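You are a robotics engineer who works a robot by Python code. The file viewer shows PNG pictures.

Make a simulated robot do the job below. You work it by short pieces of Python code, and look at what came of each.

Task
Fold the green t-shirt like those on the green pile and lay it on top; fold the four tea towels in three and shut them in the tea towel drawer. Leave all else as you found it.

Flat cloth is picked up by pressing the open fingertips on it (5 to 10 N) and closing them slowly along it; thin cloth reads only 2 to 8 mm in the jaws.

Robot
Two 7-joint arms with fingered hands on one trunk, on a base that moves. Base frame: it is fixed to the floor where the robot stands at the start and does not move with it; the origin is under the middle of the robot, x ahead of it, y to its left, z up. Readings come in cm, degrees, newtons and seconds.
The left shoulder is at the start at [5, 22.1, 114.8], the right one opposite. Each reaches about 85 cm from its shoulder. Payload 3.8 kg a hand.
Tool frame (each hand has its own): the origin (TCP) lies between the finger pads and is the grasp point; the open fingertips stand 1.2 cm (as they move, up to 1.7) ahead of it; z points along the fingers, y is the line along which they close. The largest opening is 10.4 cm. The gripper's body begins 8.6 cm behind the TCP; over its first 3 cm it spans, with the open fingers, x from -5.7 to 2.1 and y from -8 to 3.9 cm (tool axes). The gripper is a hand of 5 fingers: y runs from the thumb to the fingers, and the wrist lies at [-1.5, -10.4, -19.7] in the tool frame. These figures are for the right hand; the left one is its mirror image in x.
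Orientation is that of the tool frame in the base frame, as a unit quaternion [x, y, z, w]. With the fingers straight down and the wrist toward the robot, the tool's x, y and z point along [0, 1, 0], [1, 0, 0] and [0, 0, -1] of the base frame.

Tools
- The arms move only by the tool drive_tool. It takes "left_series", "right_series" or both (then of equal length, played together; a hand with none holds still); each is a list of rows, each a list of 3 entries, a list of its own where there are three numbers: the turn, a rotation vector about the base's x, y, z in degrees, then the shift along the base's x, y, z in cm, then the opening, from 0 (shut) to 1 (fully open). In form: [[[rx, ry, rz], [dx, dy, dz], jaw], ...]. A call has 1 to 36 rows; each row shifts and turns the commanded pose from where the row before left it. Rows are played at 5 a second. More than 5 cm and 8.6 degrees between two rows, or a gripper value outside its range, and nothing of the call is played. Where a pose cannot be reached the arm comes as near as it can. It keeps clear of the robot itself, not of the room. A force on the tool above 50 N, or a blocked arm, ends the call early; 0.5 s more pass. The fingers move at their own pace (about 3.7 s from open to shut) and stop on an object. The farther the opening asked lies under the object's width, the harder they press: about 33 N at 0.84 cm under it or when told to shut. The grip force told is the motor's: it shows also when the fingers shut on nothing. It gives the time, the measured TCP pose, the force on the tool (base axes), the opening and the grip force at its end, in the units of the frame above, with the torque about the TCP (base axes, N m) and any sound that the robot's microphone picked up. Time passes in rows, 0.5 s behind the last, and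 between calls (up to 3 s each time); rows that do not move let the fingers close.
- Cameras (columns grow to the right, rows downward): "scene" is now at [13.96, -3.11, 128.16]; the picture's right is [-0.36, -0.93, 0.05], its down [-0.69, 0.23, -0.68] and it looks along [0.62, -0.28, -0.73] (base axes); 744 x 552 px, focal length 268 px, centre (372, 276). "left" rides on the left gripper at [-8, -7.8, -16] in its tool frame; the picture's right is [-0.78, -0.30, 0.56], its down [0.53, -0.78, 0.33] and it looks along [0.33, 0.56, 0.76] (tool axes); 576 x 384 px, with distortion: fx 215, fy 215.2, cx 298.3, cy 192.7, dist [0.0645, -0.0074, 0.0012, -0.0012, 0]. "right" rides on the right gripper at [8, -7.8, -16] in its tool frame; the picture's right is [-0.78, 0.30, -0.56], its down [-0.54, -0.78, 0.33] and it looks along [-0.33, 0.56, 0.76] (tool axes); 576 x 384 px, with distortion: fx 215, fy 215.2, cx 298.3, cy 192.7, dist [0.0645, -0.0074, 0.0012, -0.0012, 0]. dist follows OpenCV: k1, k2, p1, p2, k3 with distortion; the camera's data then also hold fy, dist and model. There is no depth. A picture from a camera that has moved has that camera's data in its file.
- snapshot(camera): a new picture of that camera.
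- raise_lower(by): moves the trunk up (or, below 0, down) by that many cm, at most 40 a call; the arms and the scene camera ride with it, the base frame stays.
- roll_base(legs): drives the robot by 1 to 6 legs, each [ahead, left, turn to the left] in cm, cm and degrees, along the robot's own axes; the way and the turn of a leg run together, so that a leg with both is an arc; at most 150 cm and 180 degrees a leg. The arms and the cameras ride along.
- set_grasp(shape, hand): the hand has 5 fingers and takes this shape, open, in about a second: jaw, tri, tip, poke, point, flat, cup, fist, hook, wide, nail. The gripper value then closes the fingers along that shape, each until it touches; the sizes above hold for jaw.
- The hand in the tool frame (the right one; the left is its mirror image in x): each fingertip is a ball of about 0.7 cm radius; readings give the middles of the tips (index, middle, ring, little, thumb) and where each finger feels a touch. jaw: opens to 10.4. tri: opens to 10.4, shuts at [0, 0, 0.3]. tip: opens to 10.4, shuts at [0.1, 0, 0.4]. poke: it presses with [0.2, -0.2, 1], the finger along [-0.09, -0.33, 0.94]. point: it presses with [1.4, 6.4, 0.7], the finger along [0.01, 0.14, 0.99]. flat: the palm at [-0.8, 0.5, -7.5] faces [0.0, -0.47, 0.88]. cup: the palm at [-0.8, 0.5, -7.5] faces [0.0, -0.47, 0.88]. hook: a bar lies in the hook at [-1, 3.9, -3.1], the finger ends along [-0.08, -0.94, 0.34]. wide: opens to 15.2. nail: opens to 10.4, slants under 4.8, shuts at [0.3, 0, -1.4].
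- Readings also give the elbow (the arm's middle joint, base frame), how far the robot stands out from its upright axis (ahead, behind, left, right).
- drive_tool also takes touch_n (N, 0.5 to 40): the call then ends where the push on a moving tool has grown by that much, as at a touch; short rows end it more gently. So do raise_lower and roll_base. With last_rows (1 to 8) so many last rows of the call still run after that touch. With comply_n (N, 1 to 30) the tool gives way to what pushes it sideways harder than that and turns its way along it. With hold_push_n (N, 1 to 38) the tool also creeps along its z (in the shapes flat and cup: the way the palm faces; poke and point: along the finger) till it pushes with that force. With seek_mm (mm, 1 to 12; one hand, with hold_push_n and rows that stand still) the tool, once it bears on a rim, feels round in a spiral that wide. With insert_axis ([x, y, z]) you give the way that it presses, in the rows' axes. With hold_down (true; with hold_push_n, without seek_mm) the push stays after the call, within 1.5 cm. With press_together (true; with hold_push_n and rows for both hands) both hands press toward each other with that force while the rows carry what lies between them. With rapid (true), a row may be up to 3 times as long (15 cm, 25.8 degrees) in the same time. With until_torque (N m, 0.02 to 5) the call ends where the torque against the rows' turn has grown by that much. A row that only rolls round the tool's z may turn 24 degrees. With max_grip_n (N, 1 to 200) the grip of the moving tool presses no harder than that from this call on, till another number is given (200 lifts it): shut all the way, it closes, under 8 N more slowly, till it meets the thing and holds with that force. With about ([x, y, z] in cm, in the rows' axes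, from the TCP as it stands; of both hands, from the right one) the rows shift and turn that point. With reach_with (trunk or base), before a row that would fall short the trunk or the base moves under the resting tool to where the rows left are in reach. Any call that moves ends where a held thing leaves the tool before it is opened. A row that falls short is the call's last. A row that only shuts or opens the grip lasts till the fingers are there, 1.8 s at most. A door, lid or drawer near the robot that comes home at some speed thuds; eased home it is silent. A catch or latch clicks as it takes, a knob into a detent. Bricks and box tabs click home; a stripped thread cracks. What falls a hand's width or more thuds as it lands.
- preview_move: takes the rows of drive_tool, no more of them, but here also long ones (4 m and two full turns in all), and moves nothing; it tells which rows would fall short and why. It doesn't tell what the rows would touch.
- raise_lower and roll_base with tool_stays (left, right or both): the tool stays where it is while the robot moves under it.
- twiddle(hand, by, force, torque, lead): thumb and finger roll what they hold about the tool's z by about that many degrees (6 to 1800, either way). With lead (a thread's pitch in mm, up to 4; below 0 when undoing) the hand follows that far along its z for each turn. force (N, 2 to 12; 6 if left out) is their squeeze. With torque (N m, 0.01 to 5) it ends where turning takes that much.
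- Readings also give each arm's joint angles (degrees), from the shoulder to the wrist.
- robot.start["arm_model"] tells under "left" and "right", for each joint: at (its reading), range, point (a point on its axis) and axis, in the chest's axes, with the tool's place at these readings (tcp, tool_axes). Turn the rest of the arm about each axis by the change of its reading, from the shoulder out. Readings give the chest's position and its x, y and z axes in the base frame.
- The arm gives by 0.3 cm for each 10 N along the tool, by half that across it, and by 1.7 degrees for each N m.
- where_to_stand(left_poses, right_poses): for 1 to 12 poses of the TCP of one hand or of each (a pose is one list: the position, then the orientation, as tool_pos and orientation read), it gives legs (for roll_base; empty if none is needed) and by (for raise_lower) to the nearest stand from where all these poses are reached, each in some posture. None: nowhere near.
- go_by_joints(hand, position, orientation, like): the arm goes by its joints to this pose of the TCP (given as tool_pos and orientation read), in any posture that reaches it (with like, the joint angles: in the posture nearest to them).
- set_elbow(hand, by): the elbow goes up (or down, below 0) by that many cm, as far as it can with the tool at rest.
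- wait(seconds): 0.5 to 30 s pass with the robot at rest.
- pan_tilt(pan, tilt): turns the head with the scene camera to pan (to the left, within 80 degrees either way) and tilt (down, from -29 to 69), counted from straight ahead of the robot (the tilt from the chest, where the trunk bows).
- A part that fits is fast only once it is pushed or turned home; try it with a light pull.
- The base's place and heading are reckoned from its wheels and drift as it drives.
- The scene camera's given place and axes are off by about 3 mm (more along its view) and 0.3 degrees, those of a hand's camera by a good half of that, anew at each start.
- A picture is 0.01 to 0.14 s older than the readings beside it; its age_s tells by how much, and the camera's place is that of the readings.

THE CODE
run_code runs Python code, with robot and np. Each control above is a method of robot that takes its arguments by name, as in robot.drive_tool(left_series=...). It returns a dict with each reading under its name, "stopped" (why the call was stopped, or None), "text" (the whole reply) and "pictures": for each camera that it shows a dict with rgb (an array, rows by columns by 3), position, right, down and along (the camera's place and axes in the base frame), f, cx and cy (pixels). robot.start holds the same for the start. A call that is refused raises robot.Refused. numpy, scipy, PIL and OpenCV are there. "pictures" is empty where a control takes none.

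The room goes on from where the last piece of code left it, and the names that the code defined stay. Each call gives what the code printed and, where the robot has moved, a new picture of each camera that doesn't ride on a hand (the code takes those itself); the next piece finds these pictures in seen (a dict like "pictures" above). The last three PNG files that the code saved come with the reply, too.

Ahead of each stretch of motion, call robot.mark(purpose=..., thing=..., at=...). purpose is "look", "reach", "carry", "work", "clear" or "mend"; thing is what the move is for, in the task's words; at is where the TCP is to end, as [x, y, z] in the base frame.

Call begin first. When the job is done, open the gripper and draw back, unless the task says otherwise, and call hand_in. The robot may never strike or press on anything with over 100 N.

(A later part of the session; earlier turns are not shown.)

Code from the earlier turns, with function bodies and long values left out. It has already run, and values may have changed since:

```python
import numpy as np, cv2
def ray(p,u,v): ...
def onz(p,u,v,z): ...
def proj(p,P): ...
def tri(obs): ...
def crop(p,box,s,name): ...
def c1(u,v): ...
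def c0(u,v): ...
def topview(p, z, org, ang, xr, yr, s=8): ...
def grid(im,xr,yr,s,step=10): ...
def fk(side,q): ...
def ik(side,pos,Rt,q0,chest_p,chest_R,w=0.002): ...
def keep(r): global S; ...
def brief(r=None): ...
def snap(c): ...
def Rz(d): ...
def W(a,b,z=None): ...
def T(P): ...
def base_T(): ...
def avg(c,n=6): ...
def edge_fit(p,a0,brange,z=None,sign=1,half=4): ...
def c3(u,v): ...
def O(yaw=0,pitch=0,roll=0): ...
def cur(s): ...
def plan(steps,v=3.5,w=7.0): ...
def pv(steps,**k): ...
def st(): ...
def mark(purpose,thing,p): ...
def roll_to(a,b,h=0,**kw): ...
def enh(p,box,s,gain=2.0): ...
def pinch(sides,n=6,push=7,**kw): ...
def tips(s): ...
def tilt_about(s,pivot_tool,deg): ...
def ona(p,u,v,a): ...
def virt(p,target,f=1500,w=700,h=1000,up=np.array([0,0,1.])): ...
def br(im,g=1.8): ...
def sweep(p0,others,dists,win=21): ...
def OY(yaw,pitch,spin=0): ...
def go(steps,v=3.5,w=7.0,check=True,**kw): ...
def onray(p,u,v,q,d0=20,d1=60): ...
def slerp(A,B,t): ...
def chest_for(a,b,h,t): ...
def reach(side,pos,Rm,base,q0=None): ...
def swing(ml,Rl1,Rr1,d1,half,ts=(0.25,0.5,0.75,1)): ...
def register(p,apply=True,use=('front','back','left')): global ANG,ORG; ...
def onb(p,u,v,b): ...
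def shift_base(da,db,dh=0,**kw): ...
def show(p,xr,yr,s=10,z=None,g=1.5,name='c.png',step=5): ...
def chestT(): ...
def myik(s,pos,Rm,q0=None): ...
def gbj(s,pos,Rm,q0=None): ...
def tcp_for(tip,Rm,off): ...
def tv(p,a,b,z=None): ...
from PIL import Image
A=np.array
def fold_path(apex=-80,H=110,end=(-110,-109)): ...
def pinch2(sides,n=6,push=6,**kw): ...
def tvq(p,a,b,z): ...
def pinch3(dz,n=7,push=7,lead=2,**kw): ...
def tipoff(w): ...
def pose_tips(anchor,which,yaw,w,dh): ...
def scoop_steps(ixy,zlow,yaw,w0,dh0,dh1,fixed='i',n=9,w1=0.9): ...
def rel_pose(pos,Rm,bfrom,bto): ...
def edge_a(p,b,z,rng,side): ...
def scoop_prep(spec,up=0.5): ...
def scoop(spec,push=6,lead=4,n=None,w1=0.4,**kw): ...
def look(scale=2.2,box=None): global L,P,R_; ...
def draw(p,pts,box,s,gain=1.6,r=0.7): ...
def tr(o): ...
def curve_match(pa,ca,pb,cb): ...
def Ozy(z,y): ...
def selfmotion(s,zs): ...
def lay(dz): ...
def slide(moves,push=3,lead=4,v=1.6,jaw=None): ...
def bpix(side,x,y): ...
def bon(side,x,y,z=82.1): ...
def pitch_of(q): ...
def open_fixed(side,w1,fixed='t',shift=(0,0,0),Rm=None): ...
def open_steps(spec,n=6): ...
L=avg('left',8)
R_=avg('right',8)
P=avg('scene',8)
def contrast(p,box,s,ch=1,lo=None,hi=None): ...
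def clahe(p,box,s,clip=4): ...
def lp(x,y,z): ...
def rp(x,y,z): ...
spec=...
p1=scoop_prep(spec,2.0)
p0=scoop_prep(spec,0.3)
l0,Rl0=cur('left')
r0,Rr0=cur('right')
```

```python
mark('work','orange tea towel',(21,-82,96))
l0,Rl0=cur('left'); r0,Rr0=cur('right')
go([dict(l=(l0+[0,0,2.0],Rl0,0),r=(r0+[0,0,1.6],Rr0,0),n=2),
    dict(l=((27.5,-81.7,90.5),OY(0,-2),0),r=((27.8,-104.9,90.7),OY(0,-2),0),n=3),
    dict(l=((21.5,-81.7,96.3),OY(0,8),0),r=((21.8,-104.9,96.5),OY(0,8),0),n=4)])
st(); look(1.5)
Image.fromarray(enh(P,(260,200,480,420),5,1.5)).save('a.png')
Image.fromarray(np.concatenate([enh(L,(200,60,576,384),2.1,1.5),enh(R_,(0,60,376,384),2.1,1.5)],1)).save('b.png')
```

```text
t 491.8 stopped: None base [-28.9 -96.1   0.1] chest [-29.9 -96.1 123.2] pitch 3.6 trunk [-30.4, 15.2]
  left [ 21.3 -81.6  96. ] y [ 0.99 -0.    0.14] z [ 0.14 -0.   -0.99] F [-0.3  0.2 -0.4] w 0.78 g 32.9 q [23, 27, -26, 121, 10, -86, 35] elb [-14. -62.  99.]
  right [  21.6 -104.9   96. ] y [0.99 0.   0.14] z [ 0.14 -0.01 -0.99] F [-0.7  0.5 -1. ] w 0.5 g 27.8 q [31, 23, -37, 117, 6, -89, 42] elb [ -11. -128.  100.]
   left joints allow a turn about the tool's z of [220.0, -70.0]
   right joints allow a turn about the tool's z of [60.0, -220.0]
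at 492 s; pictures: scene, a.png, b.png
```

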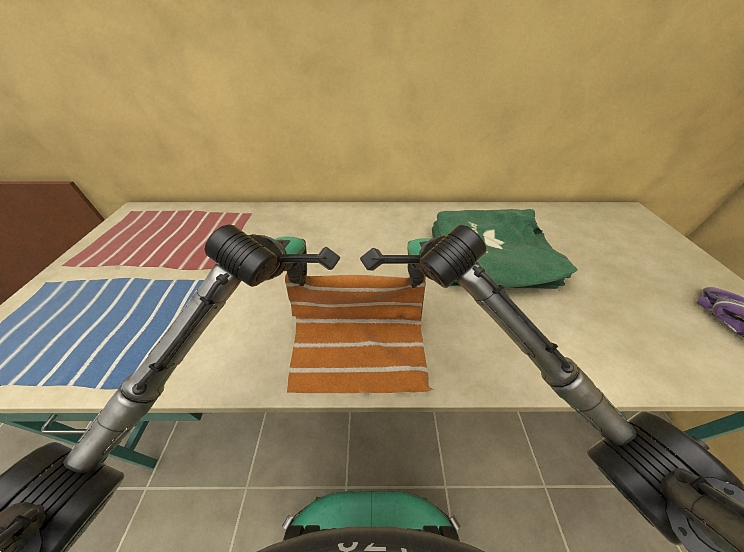

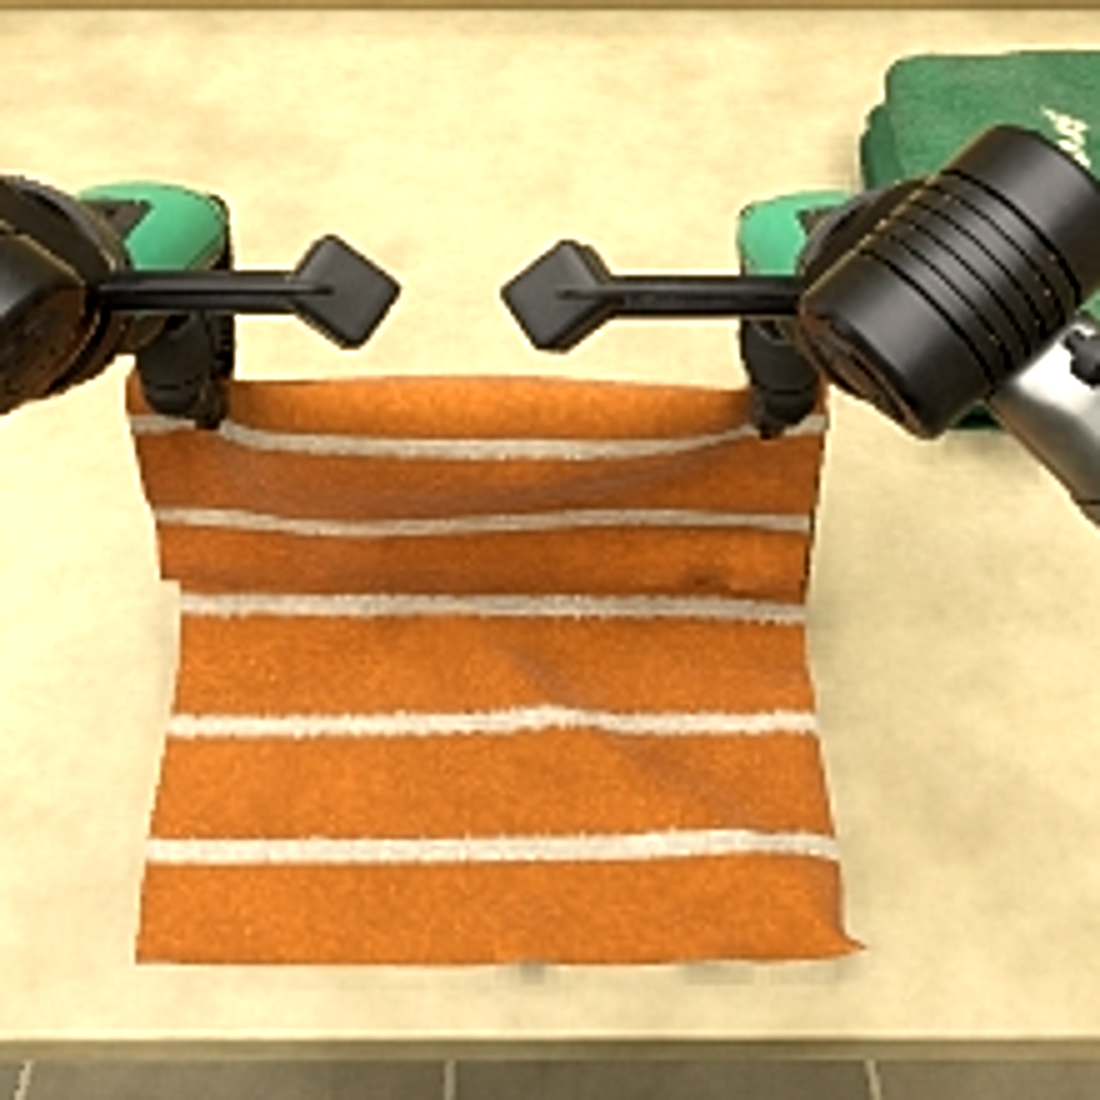

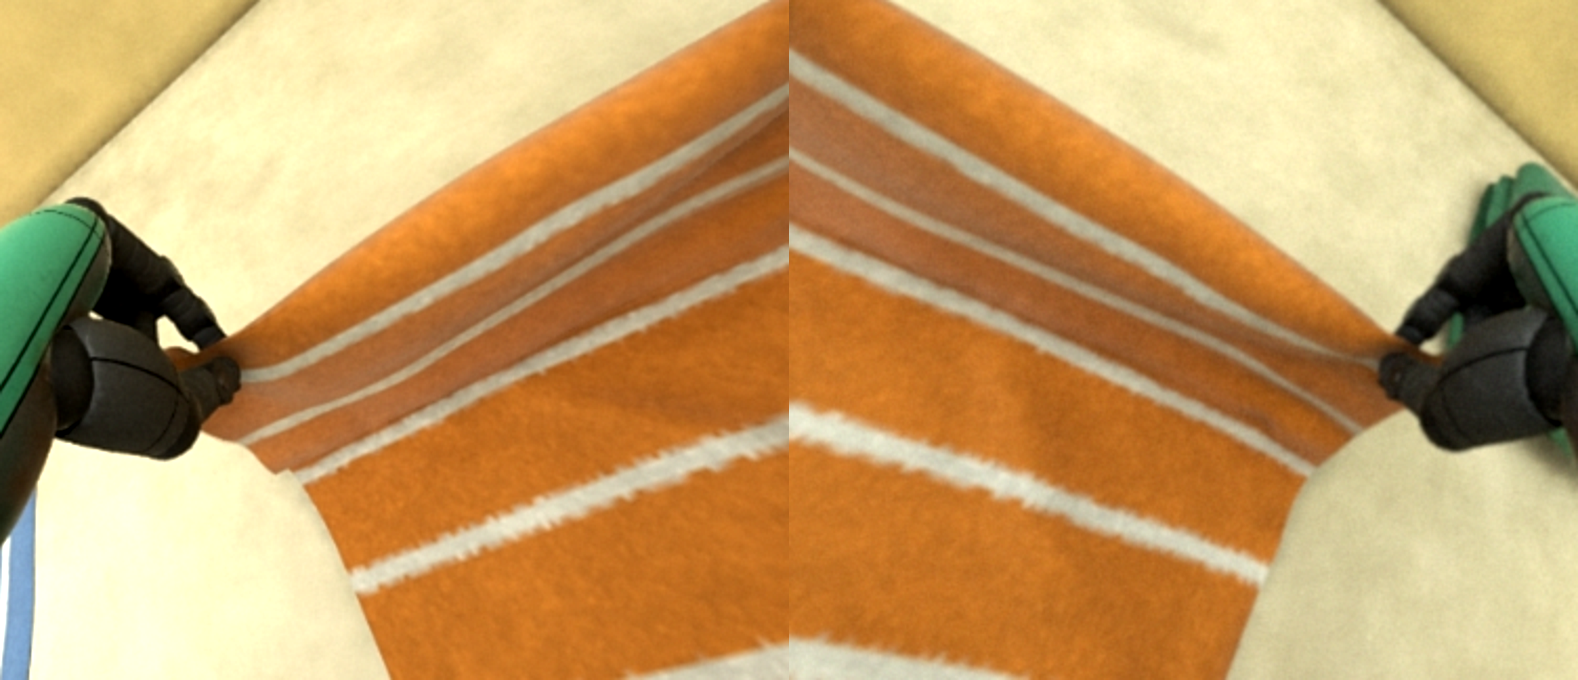

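```python
steps=[dict(l=((14.5,-81.7,94.3),OY(0,16),0),r=((14.6,-104.9,94.5),OY(0,16),0),n=3),
    dict(l=((9.2,-81.7,90.0),OY(0,24),0),r=((9.2,-104.9,90.2),OY(0,24),0),n=3),
    dict(l=((6.6,-81.7,85.2),OY(0,30),0),r=((6.6,-104.9,85.5),OY(0,30),0),n=4)]
pv(steps)
for base in [(-28.9,-96.1,0,8),(-36,-94,0,8),(-36,-94,0,13)]:
    print(reach('left',(6.6,-81.7,85.2),OY(0,30),base),reach('right',(6.6,-104.9,85.5),OY(0,30),base))
```

```text
10 rows: every row is in reach
left fingertips at the last pose, as now bent (base frame): [[65.7, -92.9, 85.4], [61.8, -91.6, 90.1], [61.4, -89.8, 90.7], [61.2, -88.6, 90.9], [64.4, -92.7, 84.8]]
right fingertips at the last pose, as now bent (base frame): [[63.5, -115.6, 85.6], [59.6, -116.3, 90.5], [58.9, -117.9, 90.9], [58.6, -119.0, 91.3], [62.4, -115.5, 85.2]]
([-14, 49, -43, 133, -48, -58, 82], np.float64(0.0), [-30.0, -53.0, 103.0], [-12.0, -80.0, 97.0]) ([-5, 40, -54, 130, -49, -66, 77], np.float64(0.0), [-28.0, -135.0, 99.0], [-12.0, -106.0, 97.0])
([-9, 32, -35, 124, -39, -51, 64], np.float64(0.0), [-36.0, -58.0, 98.0], [-12.0, -80.0, 97.0]) ([-5, 33, -39, 124, -39, -55, 66], np.float64(0.0), [-35.0, -130.0, 98.0], [-12.0, -106.0, 97.0])
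([-8, 31, -38, 113, -45, -46, 73], np.float64(0.0), [-36.0, -58.0, 102.0], [-12.0, -80.0, 97.0]) ([-5, 31, -42, 113, -45, -49, 74], np.float64(0.0), [-35.0, -130.0, 102.0], [-12.0, -106.0, 97.0])
at 492 s; pictures: scene
```

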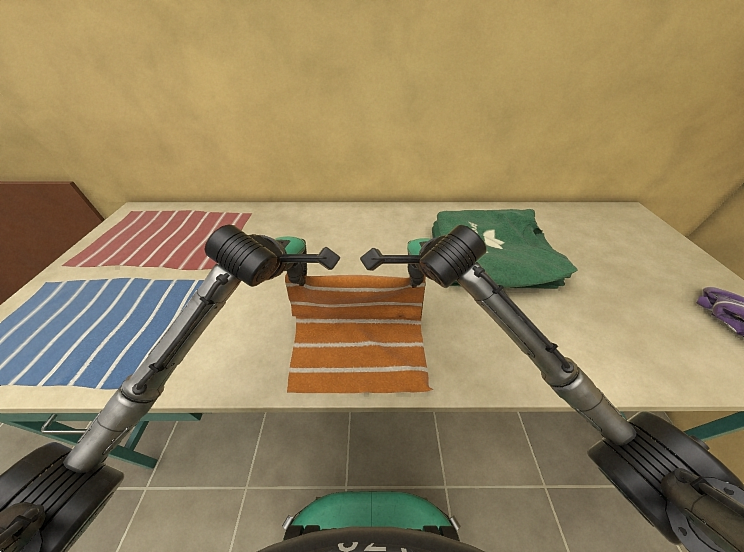

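```python
mark('work','orange tea towel',(6.6,-81.7,85.2))
go(steps)
st(); look(1.5)
Image.fromarray(enh(P,(260,270,480,440),5,1.5)).save('a.png')
show(P,(-10,40),(-130,-60),14);
```

```text
t 494.6 stopped: None base [-28.9 -96.1   0.1] chest [-29.9 -96.1 123.2] pitch 3.6 trunk [-30.4, 15.2]
  left [  6.5 -81.8  85.1] y [0.86 0.   0.5 ] z [ 0.5  -0.   -0.86] F [0.  0.7 0.2] w 0.71 g 33.0 q [-25, 39, -32, 134, -49, -50, 73] elb [-35. -57. 101.]
  right [   6.6 -104.9   85.5] y [ 0.87 -0.    0.49] z [ 0.49  0.   -0.87] F [-0.5  0.8 -0.6] w 0.49 g 27.5 q [-4, 41, -55, 131, -48, -67, 78] elb [ -27. -136.   99.]
   left joints allow a turn about the tool's z of [310.0, -50.0]
   right joints allow a turn about the tool's z of [70.0, -320.0]
at 495 s; pictures: scene, b.png, a.png, c.png
```

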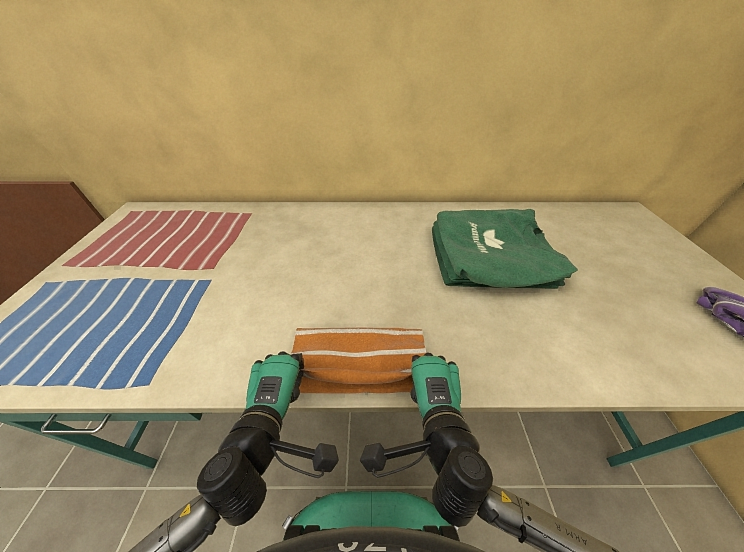

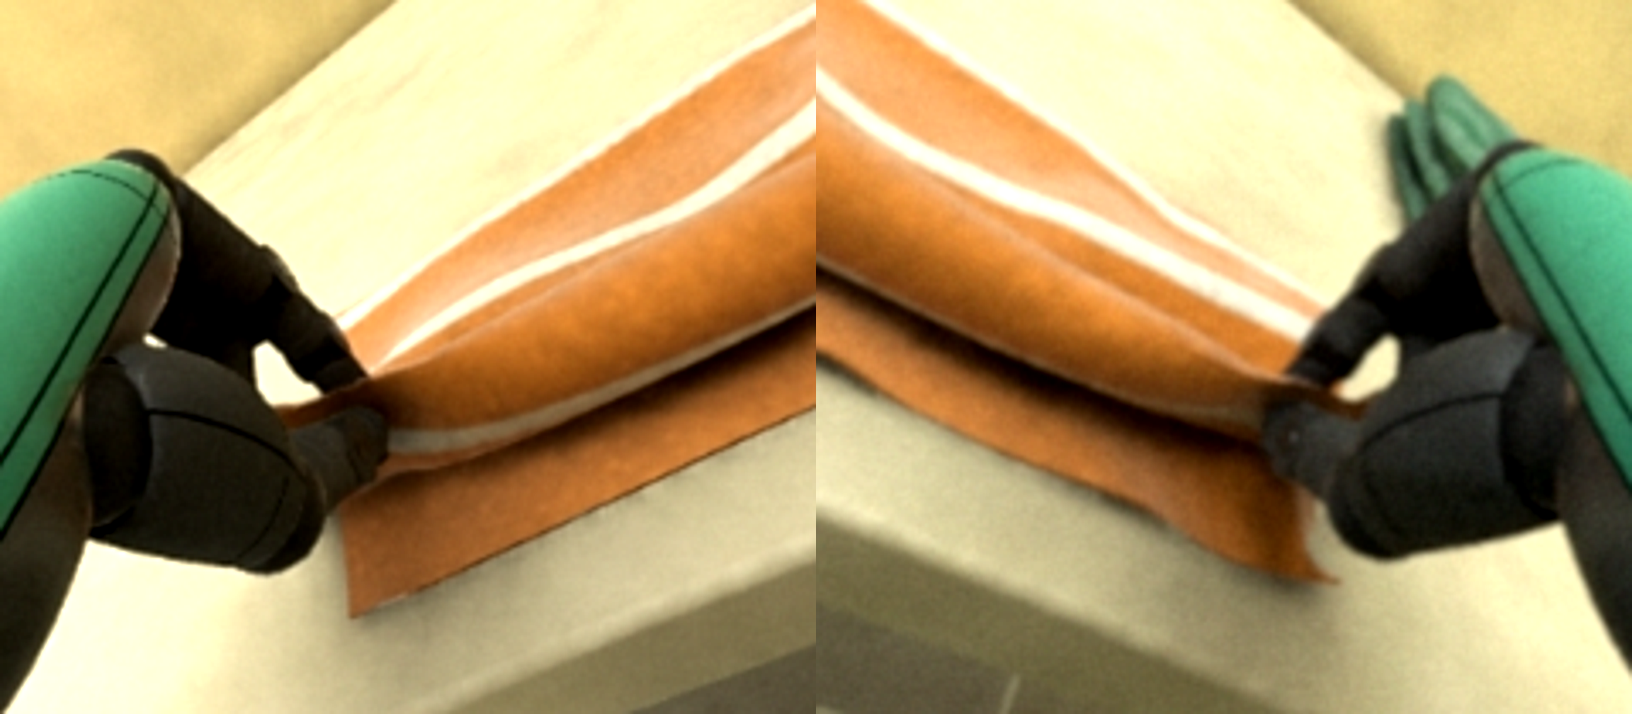

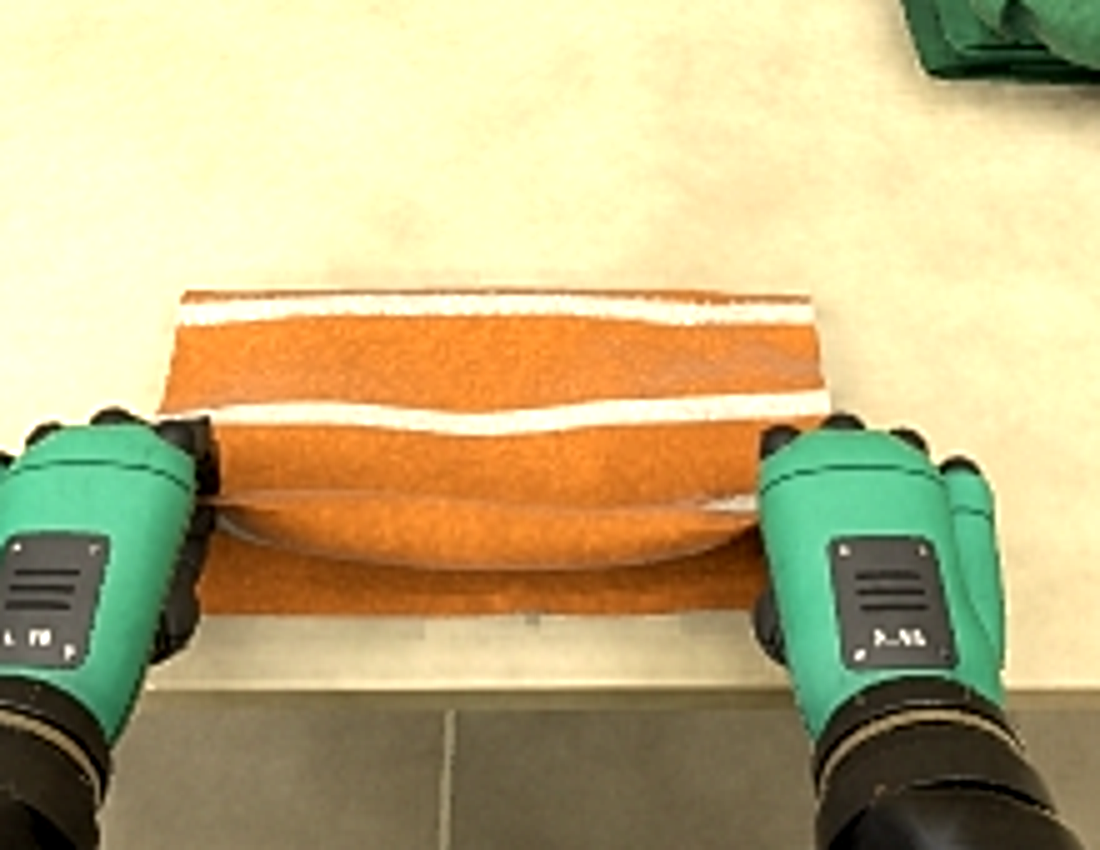

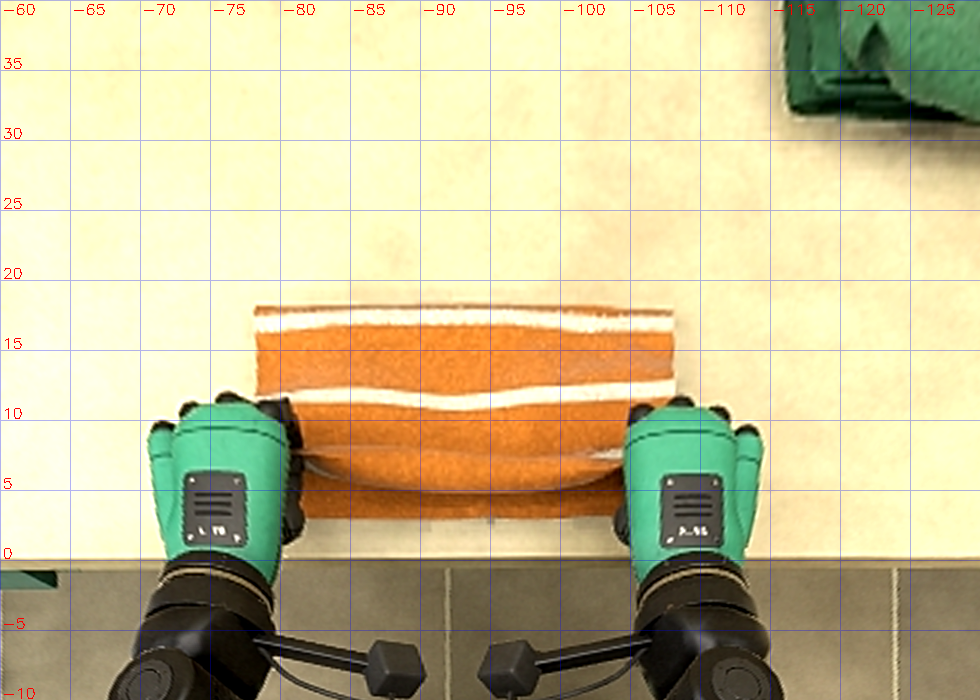

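```python
mark('clear','orange tea towel',(4,-81.8,90))
go(open_steps({'left':(4.5,'t',(-4.0,0,0.2),OY(0,25)),'right':(4.5,'t',(-4.0,0,0.2),OY(0,25))},n=8))
st(); print(tips('left')[[0,4]].round(1),tips('right')[[0,4]].round(1)); look(1.5)
Image.fromarray(enh(P,(260,270,480,440),5,1.5)).save('a.png')
```

```text
t 497.2 stopped: None base [-28.9 -96.1   0.1] chest [-29.9 -96.1 123.2] pitch 3.6 trunk [-30.4, 15.2]
  left [  4.9 -81.8  86.7] y [0.91 0.   0.42] z [ 0.42 -0.   -0.91] F [0.2 0.3 0. ] w 4.26 g 0.0 q [-26, 41, -31, 140, -40, -56, 66] elb [-35. -56. 102.]
  right [   4.9 -104.8   86.9] y [ 0.91 -0.    0.42] z [ 0.42  0.   -0.91] F [-0.3  0.6 -0.9] w 4.07 g 0.0 q [-5, 42, -54, 137, -42, -71, 72] elb [ -28. -136.  100.]
   left joints allow a turn about the tool's z of [310.0, -50.0]
   right joints allow a turn about the tool's z of [70.0, -320.0]
[[  7.7 -81.7  87.6]
 [  2.4 -81.8  85.1]] [[   7.7 -104.8   87.8]
 [   2.3 -105.    85.4]]
at 497 s; pictures: scene, b.png, a.png
```

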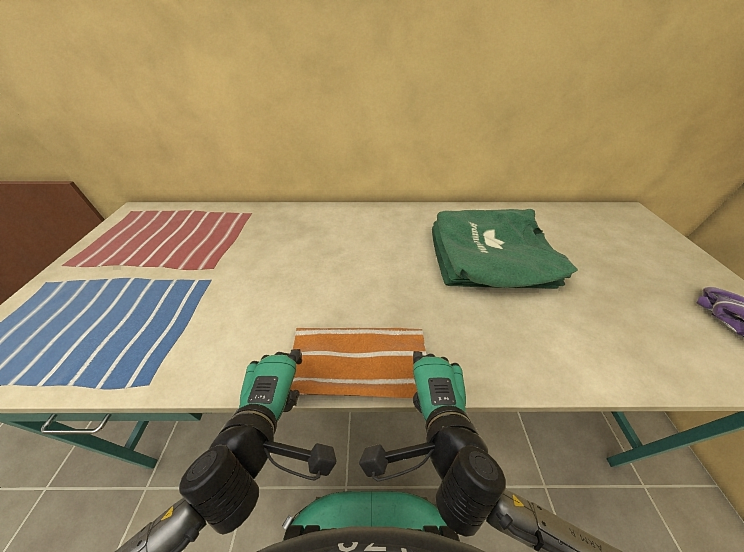

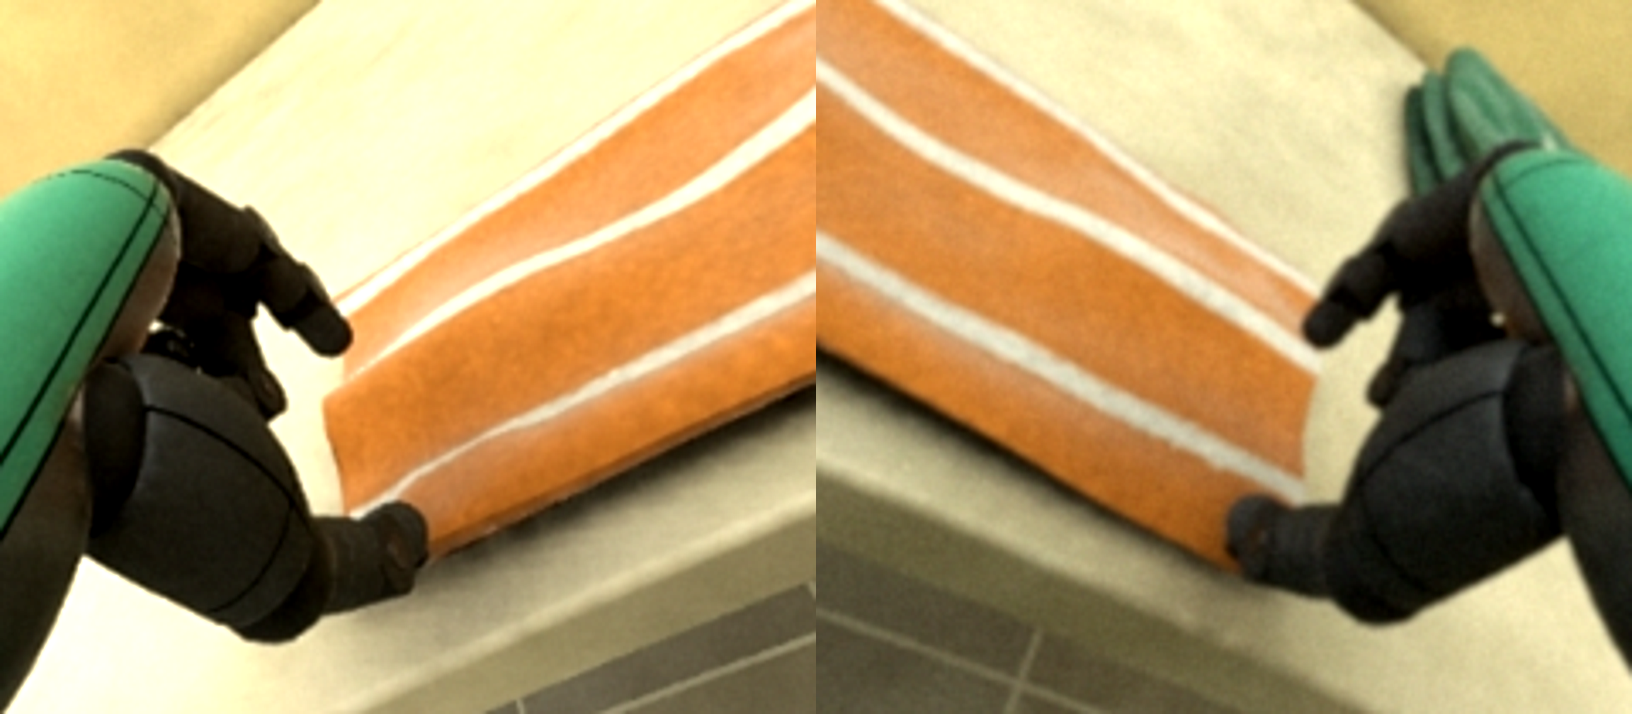

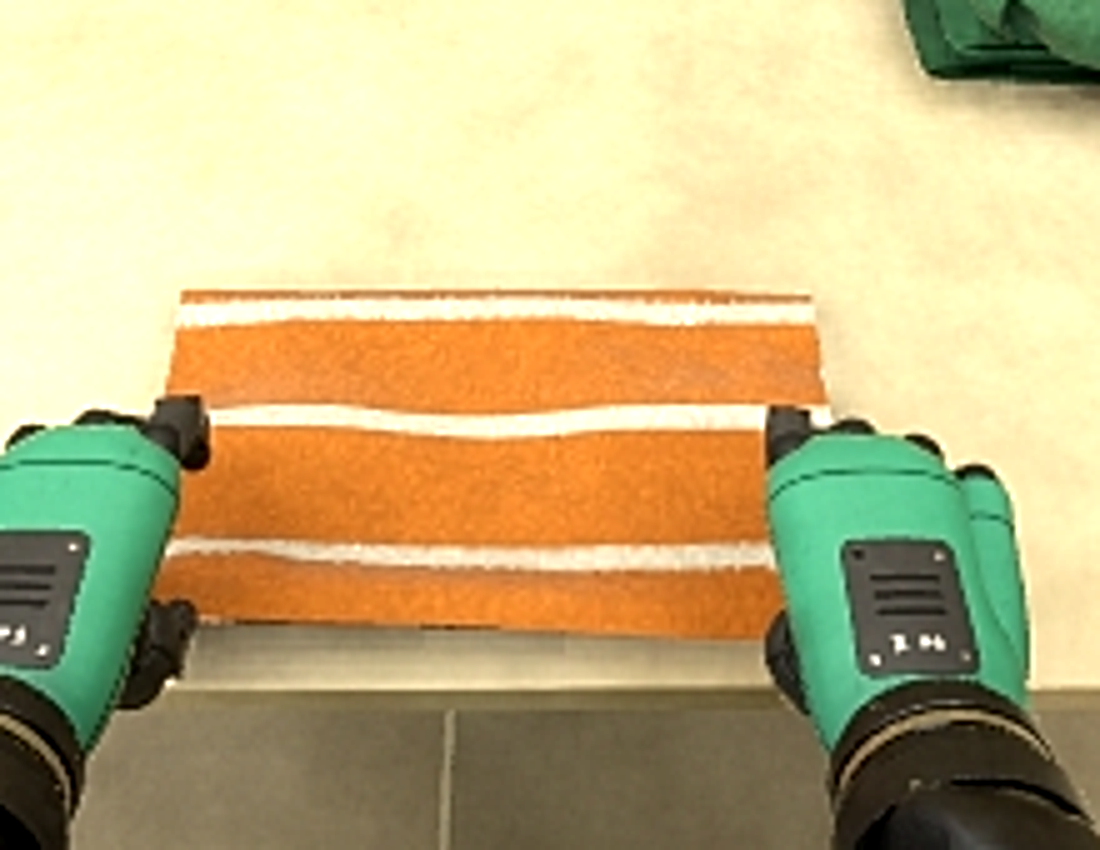

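```python
mark('work','orange tea towel',(8,-91.5,84))
go([dict(l=((8.5,-83.0,88),OY(-8,10),0.35),r=((8.5,-103.5,88),OY(8,10),0.35),n=3),dict(l=((10.5,-83.0,84.4),OY(-10,1),0.35),r=((10.5,-103.5,84.7),OY(10,1),0.35),n=3)])
slide([dict(left=(-2.0,-9,0),right=(-1.6,-9,0))],push=3,lead=3)
st(); look(1.5); show(P,(-10,40),(-130,-60),14);
```

```text
t 501.1 stopped: None base [-28.9 -96.1   0.1] chest [-29.9 -96.1 123.3] pitch 3.6 trunk [-30.4, 15.2]
  left [  8.5 -92.1  83.3] y [ 0.98 -0.18  0.01] z [ 0.01  0.   -1.  ] F [-0.1  0.5  0.2] w 3.75 g 0.1 q [7, 24, -44, 123, -5, -79, 41] elb [-22. -64.  96.]
  right [   8.9 -112.6   83.4] y [0.98 0.18 0.02] z [ 0.02  0.   -1.  ] F [-0.4  0.9 -0.5] w 3.58 g 0.0 q [4, 53, -36, 130, 13, -64, 48] elb [ -23. -140.  104.]
   left joints allow a turn about the tool's z of [240.0, -70.0]
   right joints allow a turn about the tool's z of [90.0, -230.0]
at 501 s; pictures: scene, b.png, c.png
```

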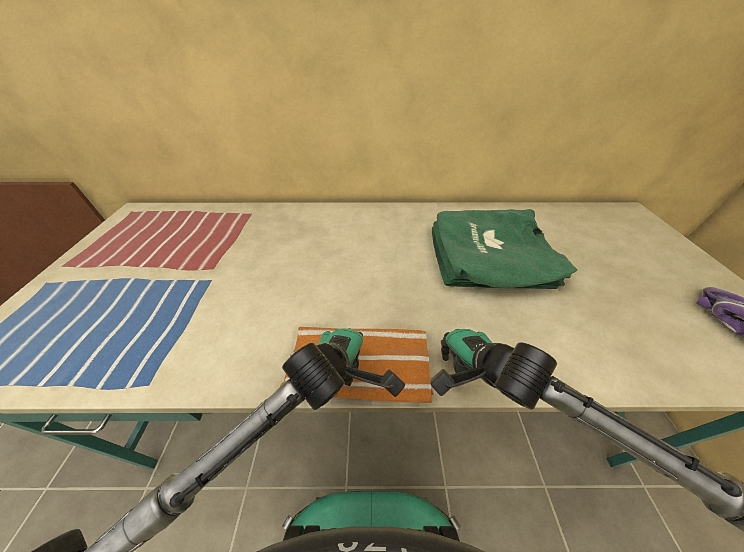

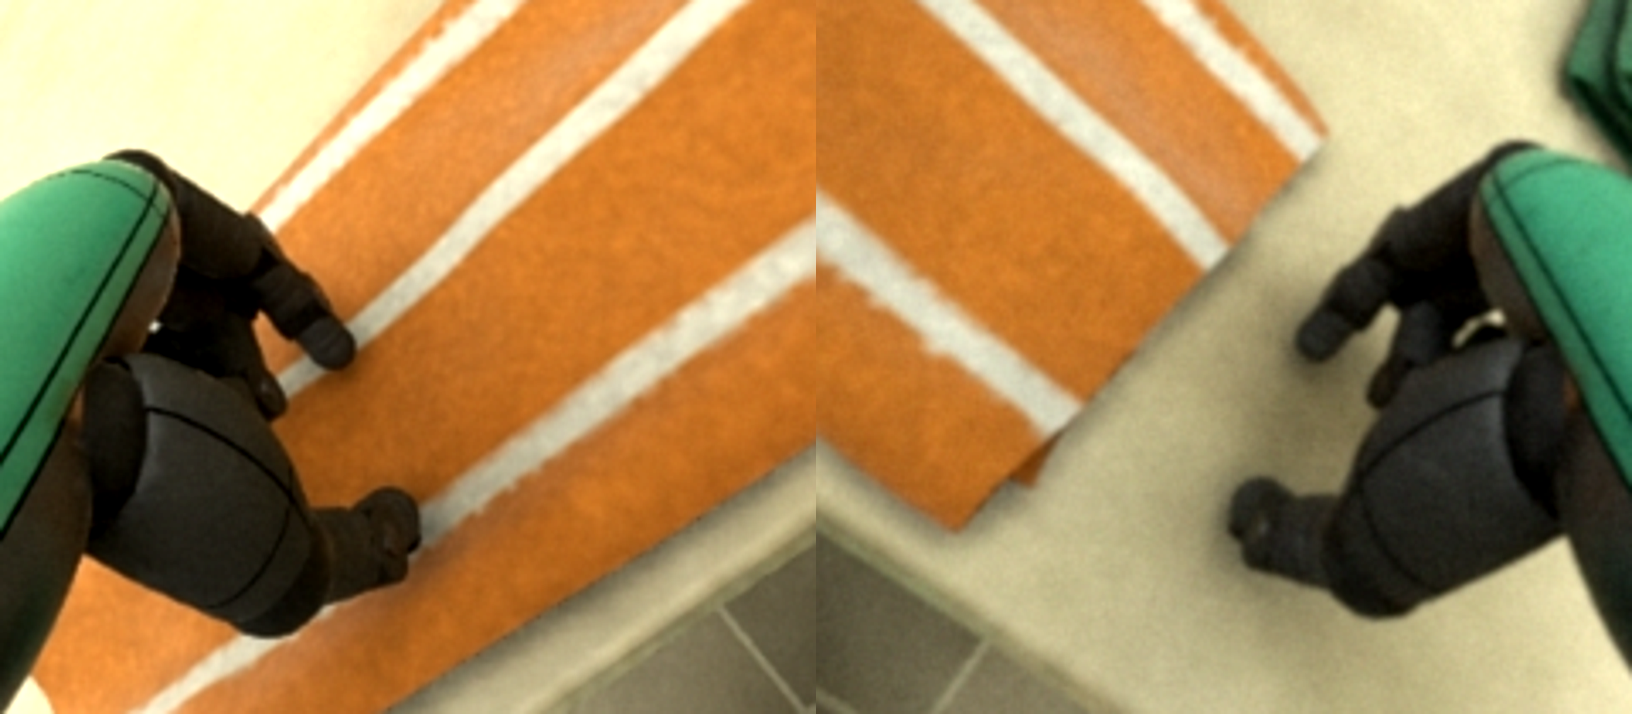

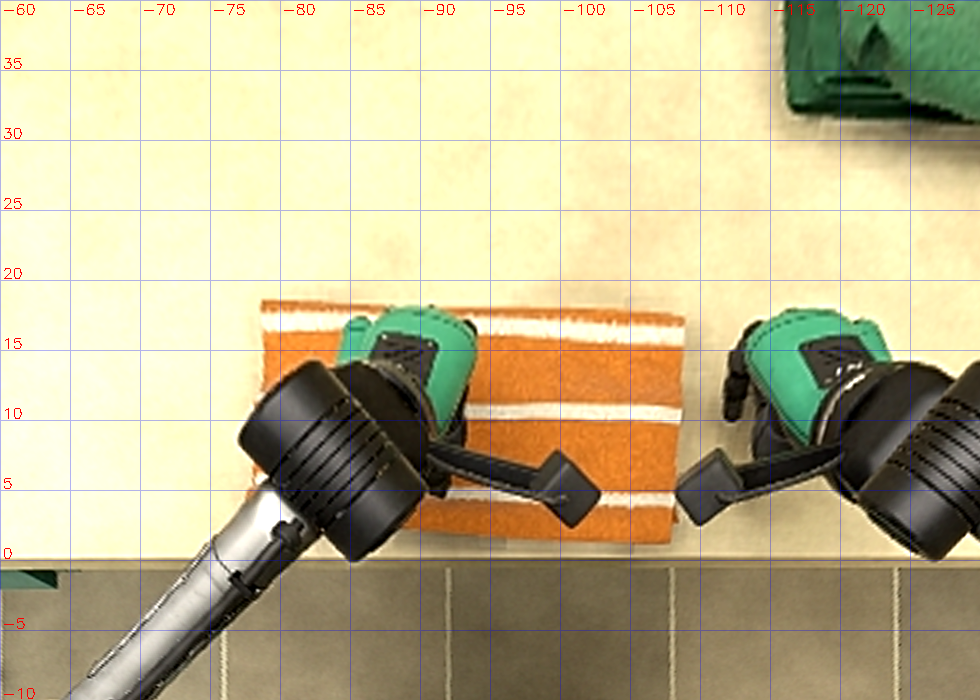

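```python
mark('work','orange tea towel',(7.5,-101,83))
go([dict(l=((9.3,-92.5,82.9),None,None),r=((14,-122,92),OY(10,2),0.35),n=4)])
print(S['left_contact_force'])
slide([dict(left=(-1.2,-9,0))],push=3,lead=5,v=1.5)
st(); look(1.5); show(P,(-10,40),(-130,-60),14);
```

```text
[-1.4, 1.2, 6.2]
t 505.2 stopped: None base [-28.9 -96.1   0.1] chest [-29.9 -96.1 123.3] pitch 3.6 trunk [-30.4, 15.2]
  left [   8.1 -101.3   83.1] y [ 0.98 -0.18  0.01] z [ 0.01  0.01 -1.  ] F [0.2 1.4 3.5] w 2.56 g 0.3 q [11, 9, -53, 112, -14, -83, 44] elb [-20. -72.  94.]
  right [  14.  -121.9   92. ] y [0.98 0.18 0.03] z [ 0.03  0.01 -1.  ] F [-0.7  0.9 -0.8] w 3.58 g 0.1 q [7, 72, -20, 129, 42, -57, 40] elb [ -23. -146.  113.]
   left joints allow a turn about the tool's z of [240.0, -50.0]
at 505 s; pictures: scene, b.png, c.png
```

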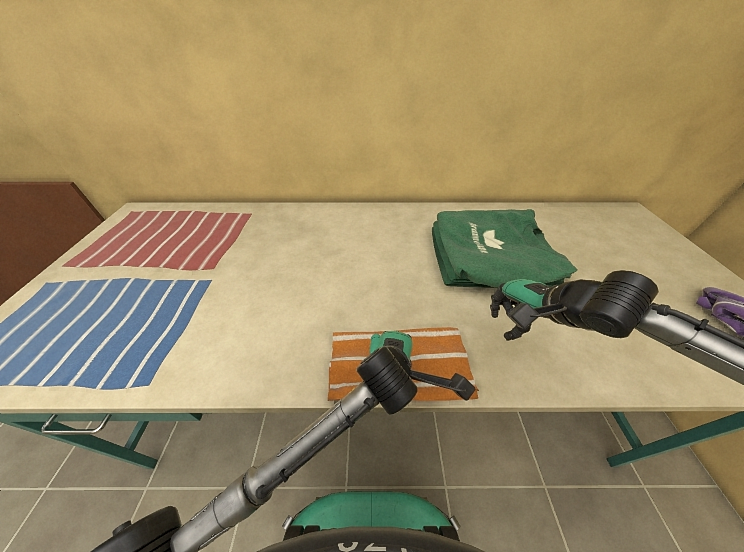

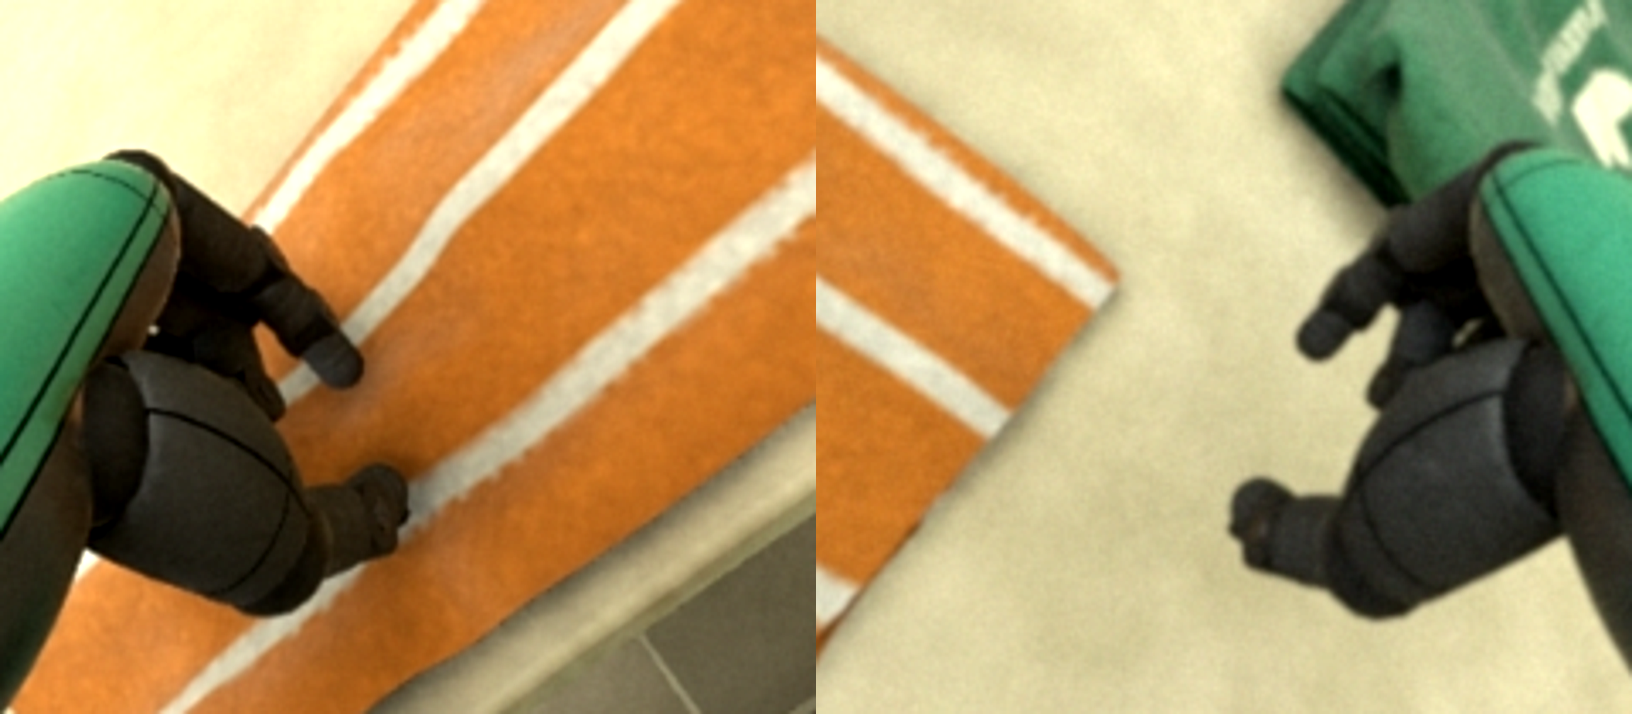

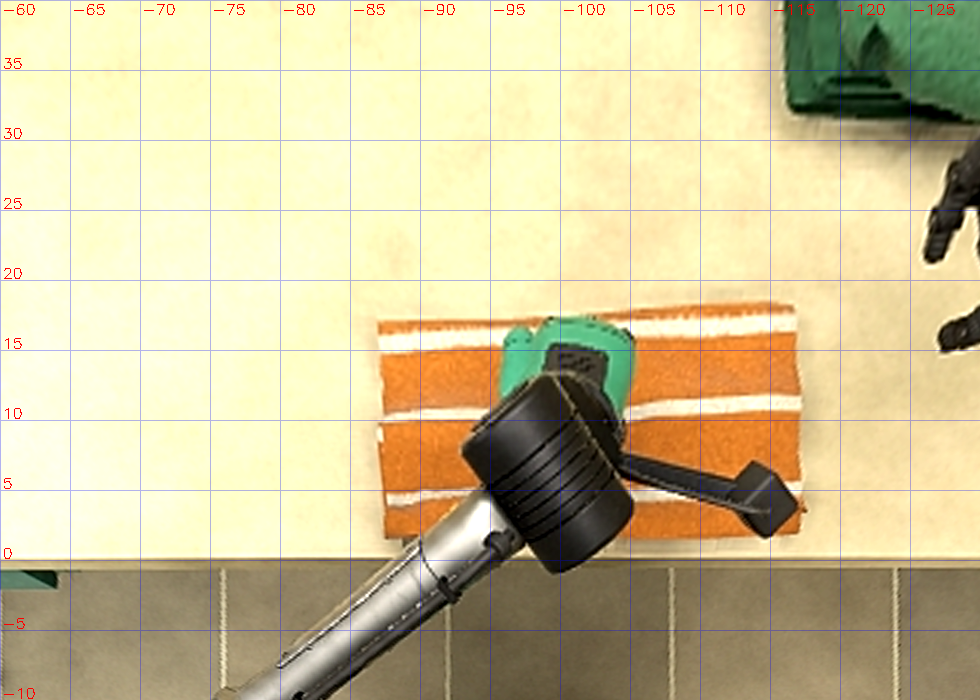

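```python
def spin_path(c0,c1,th,pl,pr,yl,yr,k=1.0,n=6,ease=1.0):
    out=[]
    for t in np.linspace(0,1,n+1):
        c=A(c0)+(A(c1)-A(c0))*t**ease; Rm=Rz(th*t)[:2,:2]
        out.append((c+Rm@A(pl),yl+k*th*t,c+Rm@A(pr),yr+k*th*t,c,th*t))
    return out
base=(-27,-62,0,8)
for x in spin_path((19,-50),(24,-68),90,(6,11),(-6,-11),-55,-22,k=0.9):
    print(x[0].round(),round(x[1]),reach('left',(*x[0],83),OY(x[1],1),base)[:3],'|',x[2].round(),round(x[3]),reach('right',(*x[2],83),OY(x[3],1),base)[:3])
print([j['range'] for j in robot.start['arm_model']['left']['joints']] if 'joints' in robot.start['arm_model']['left'] else robot.start['arm_model']['left'].keys())
```

```text
[ 25. -39.] -55 ([30, 42, -29, 85, 73, -62, -44], np.float64(0.0), [-12.0, -22.0, 104.0]) | [ 13. -61.] -22 ([21, 8, -57, 105, -19, -99, 74], np.float64(0.0), [-14.0, -86.0, 96.0])
[ 23. -41.] -42 ([27, 50, -37, 97, 63, -51, -16], np.float64(0.0), [-14.0, -19.0, 105.0]) | [ 17. -65.] -8 ([22, 18, -50, 108, -7, -86, 60], np.float64(0.0), [-14.0, -91.0, 97.0])
[ 20. -43.] -28 ([24, 51, -41, 108, 42, -51, 14], np.float64(0.0), [-15.0, -18.0, 105.0]) | [ 21. -69.] 5 ([25, 25, -46, 106, 7, -74, 45], np.float64(0.0), [-12.0, -95.0, 99.0])
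[ 18. -47.] -14 ([18, 45, -40, 115, 22, -62, 36], np.float64(0.0), [-17.0, -21.0, 102.0]) | [ 25. -71.] 18 ([32, 30, -45, 98, 24, -62, 28], np.float64(0.0), [-10.0, -97.0, 101.0])
[ 16. -51.] -1 ([16, 34, -43, 118, 4, -76, 51], np.float64(0.0), [-17.0, -25.0, 99.0]) | [ 29. -73.] 32 ([38, 30, -45, 86, 42, -55, 4], np.float64(0.0), [-7.0, -97.0, 103.0])
[ 14. -56.] 12 ([17, 22, -49, 115, -10, -89, 63], np.float64(0.0), [-16.0, -31.0, 96.0]) | [ 32. -74.] 46 ([44, 25, -41, 71, 56, -57, -25], np.float64(0.0), [-5.0, -94.0, 104.0])
[ 13. -62.] 26 ([20, 8, -56, 105, -20, -101, 76], np.float64(0.0), [-14.0, -38.0, 96.0]) | [ 35. -74.] 59 ([51, 15, -32, 50, 62, -64, -53], np.float64(0.0), [-1.0, -90.0, 106.0])
dict_keys(['at', 'range', 'point', 'axis', 'slides', 'tcp', 'tool_axes'])
at 505 s; pictures: none, as the robot has not moved
```

```python
print(robot.start['arm_model']['left']['range'])
b0=base_T(); bt=(-27,-40,0)
pl,Rl=rel_pose((25.5,-17,89),OY(-60,1),bt,b0); pr,Rr=rel_pose((13.5,-39,89),OY(-15,1),bt,b0)
print(pl,pr)
mark('reach','blue tea towel',(25.5,-17,89))
l0,Rl0=cur('left'); r0,Rr0=cur('right')
steps=[dict(l=(l0+[0.5,1,4],Rl0,0.15),r=(r0+[0,3,0],Rr0,0.15),n=2),dict(l=(pl,Rl,0.15),r=(pr,Rr,0.15))]
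go(steps)
roll_to(*bt)
look(1.5); register(P,use=('front','back','left')); st()
show(P,(-10,80),(-110,10),10);
```

```text
[[-66.0, 170.0], [-23.0, 147.0], [-147.0, 147.0], [2.0, 144.0], [-164.0, 164.0], [-115.0, 115.0], [-172.0, 172.0]]
[ 23.61496464 -73.03277666  89.        ] [ 11.63453403 -95.04343959  89.        ]
STOPPED stopped in row 3 (left hand): the held thing left the tool; the commanded pose is now the measured one
reg [ 0.06 -0.37] deg -0.06 {'l': (23, -0.0), 'b': (59, 0.08), 'f': (33, -0.3)}
t 509.7 stopped: None base [-26.7 -39.8   0. ] chest [-27.8 -39.8 123.3] pitch 3.6 trunk [-30.4, 15.2]
  left [ 10.7 -43.7  87.1] y [ 0.98 -0.19  0.02] z [ 0.02  0.   -1.  ] F [-0.3  0.2  0.1] w 1.33 g 0.0 q [16, 12, -53, 118, -8, -89, 43] elb [-16. -14.  95.]
  right [ 16.1 -62.   92. ] y [0.99 0.16 0.03] z [ 0.03  0.01 -1.  ] F [-0.9  0.5 -0.8] w 1.53 g 0.1 q [12, 63, -25, 130, 36, -66, 41] elb [-19. -87. 109.]
at 510 s; pictures: scene, b.png, c.png
```

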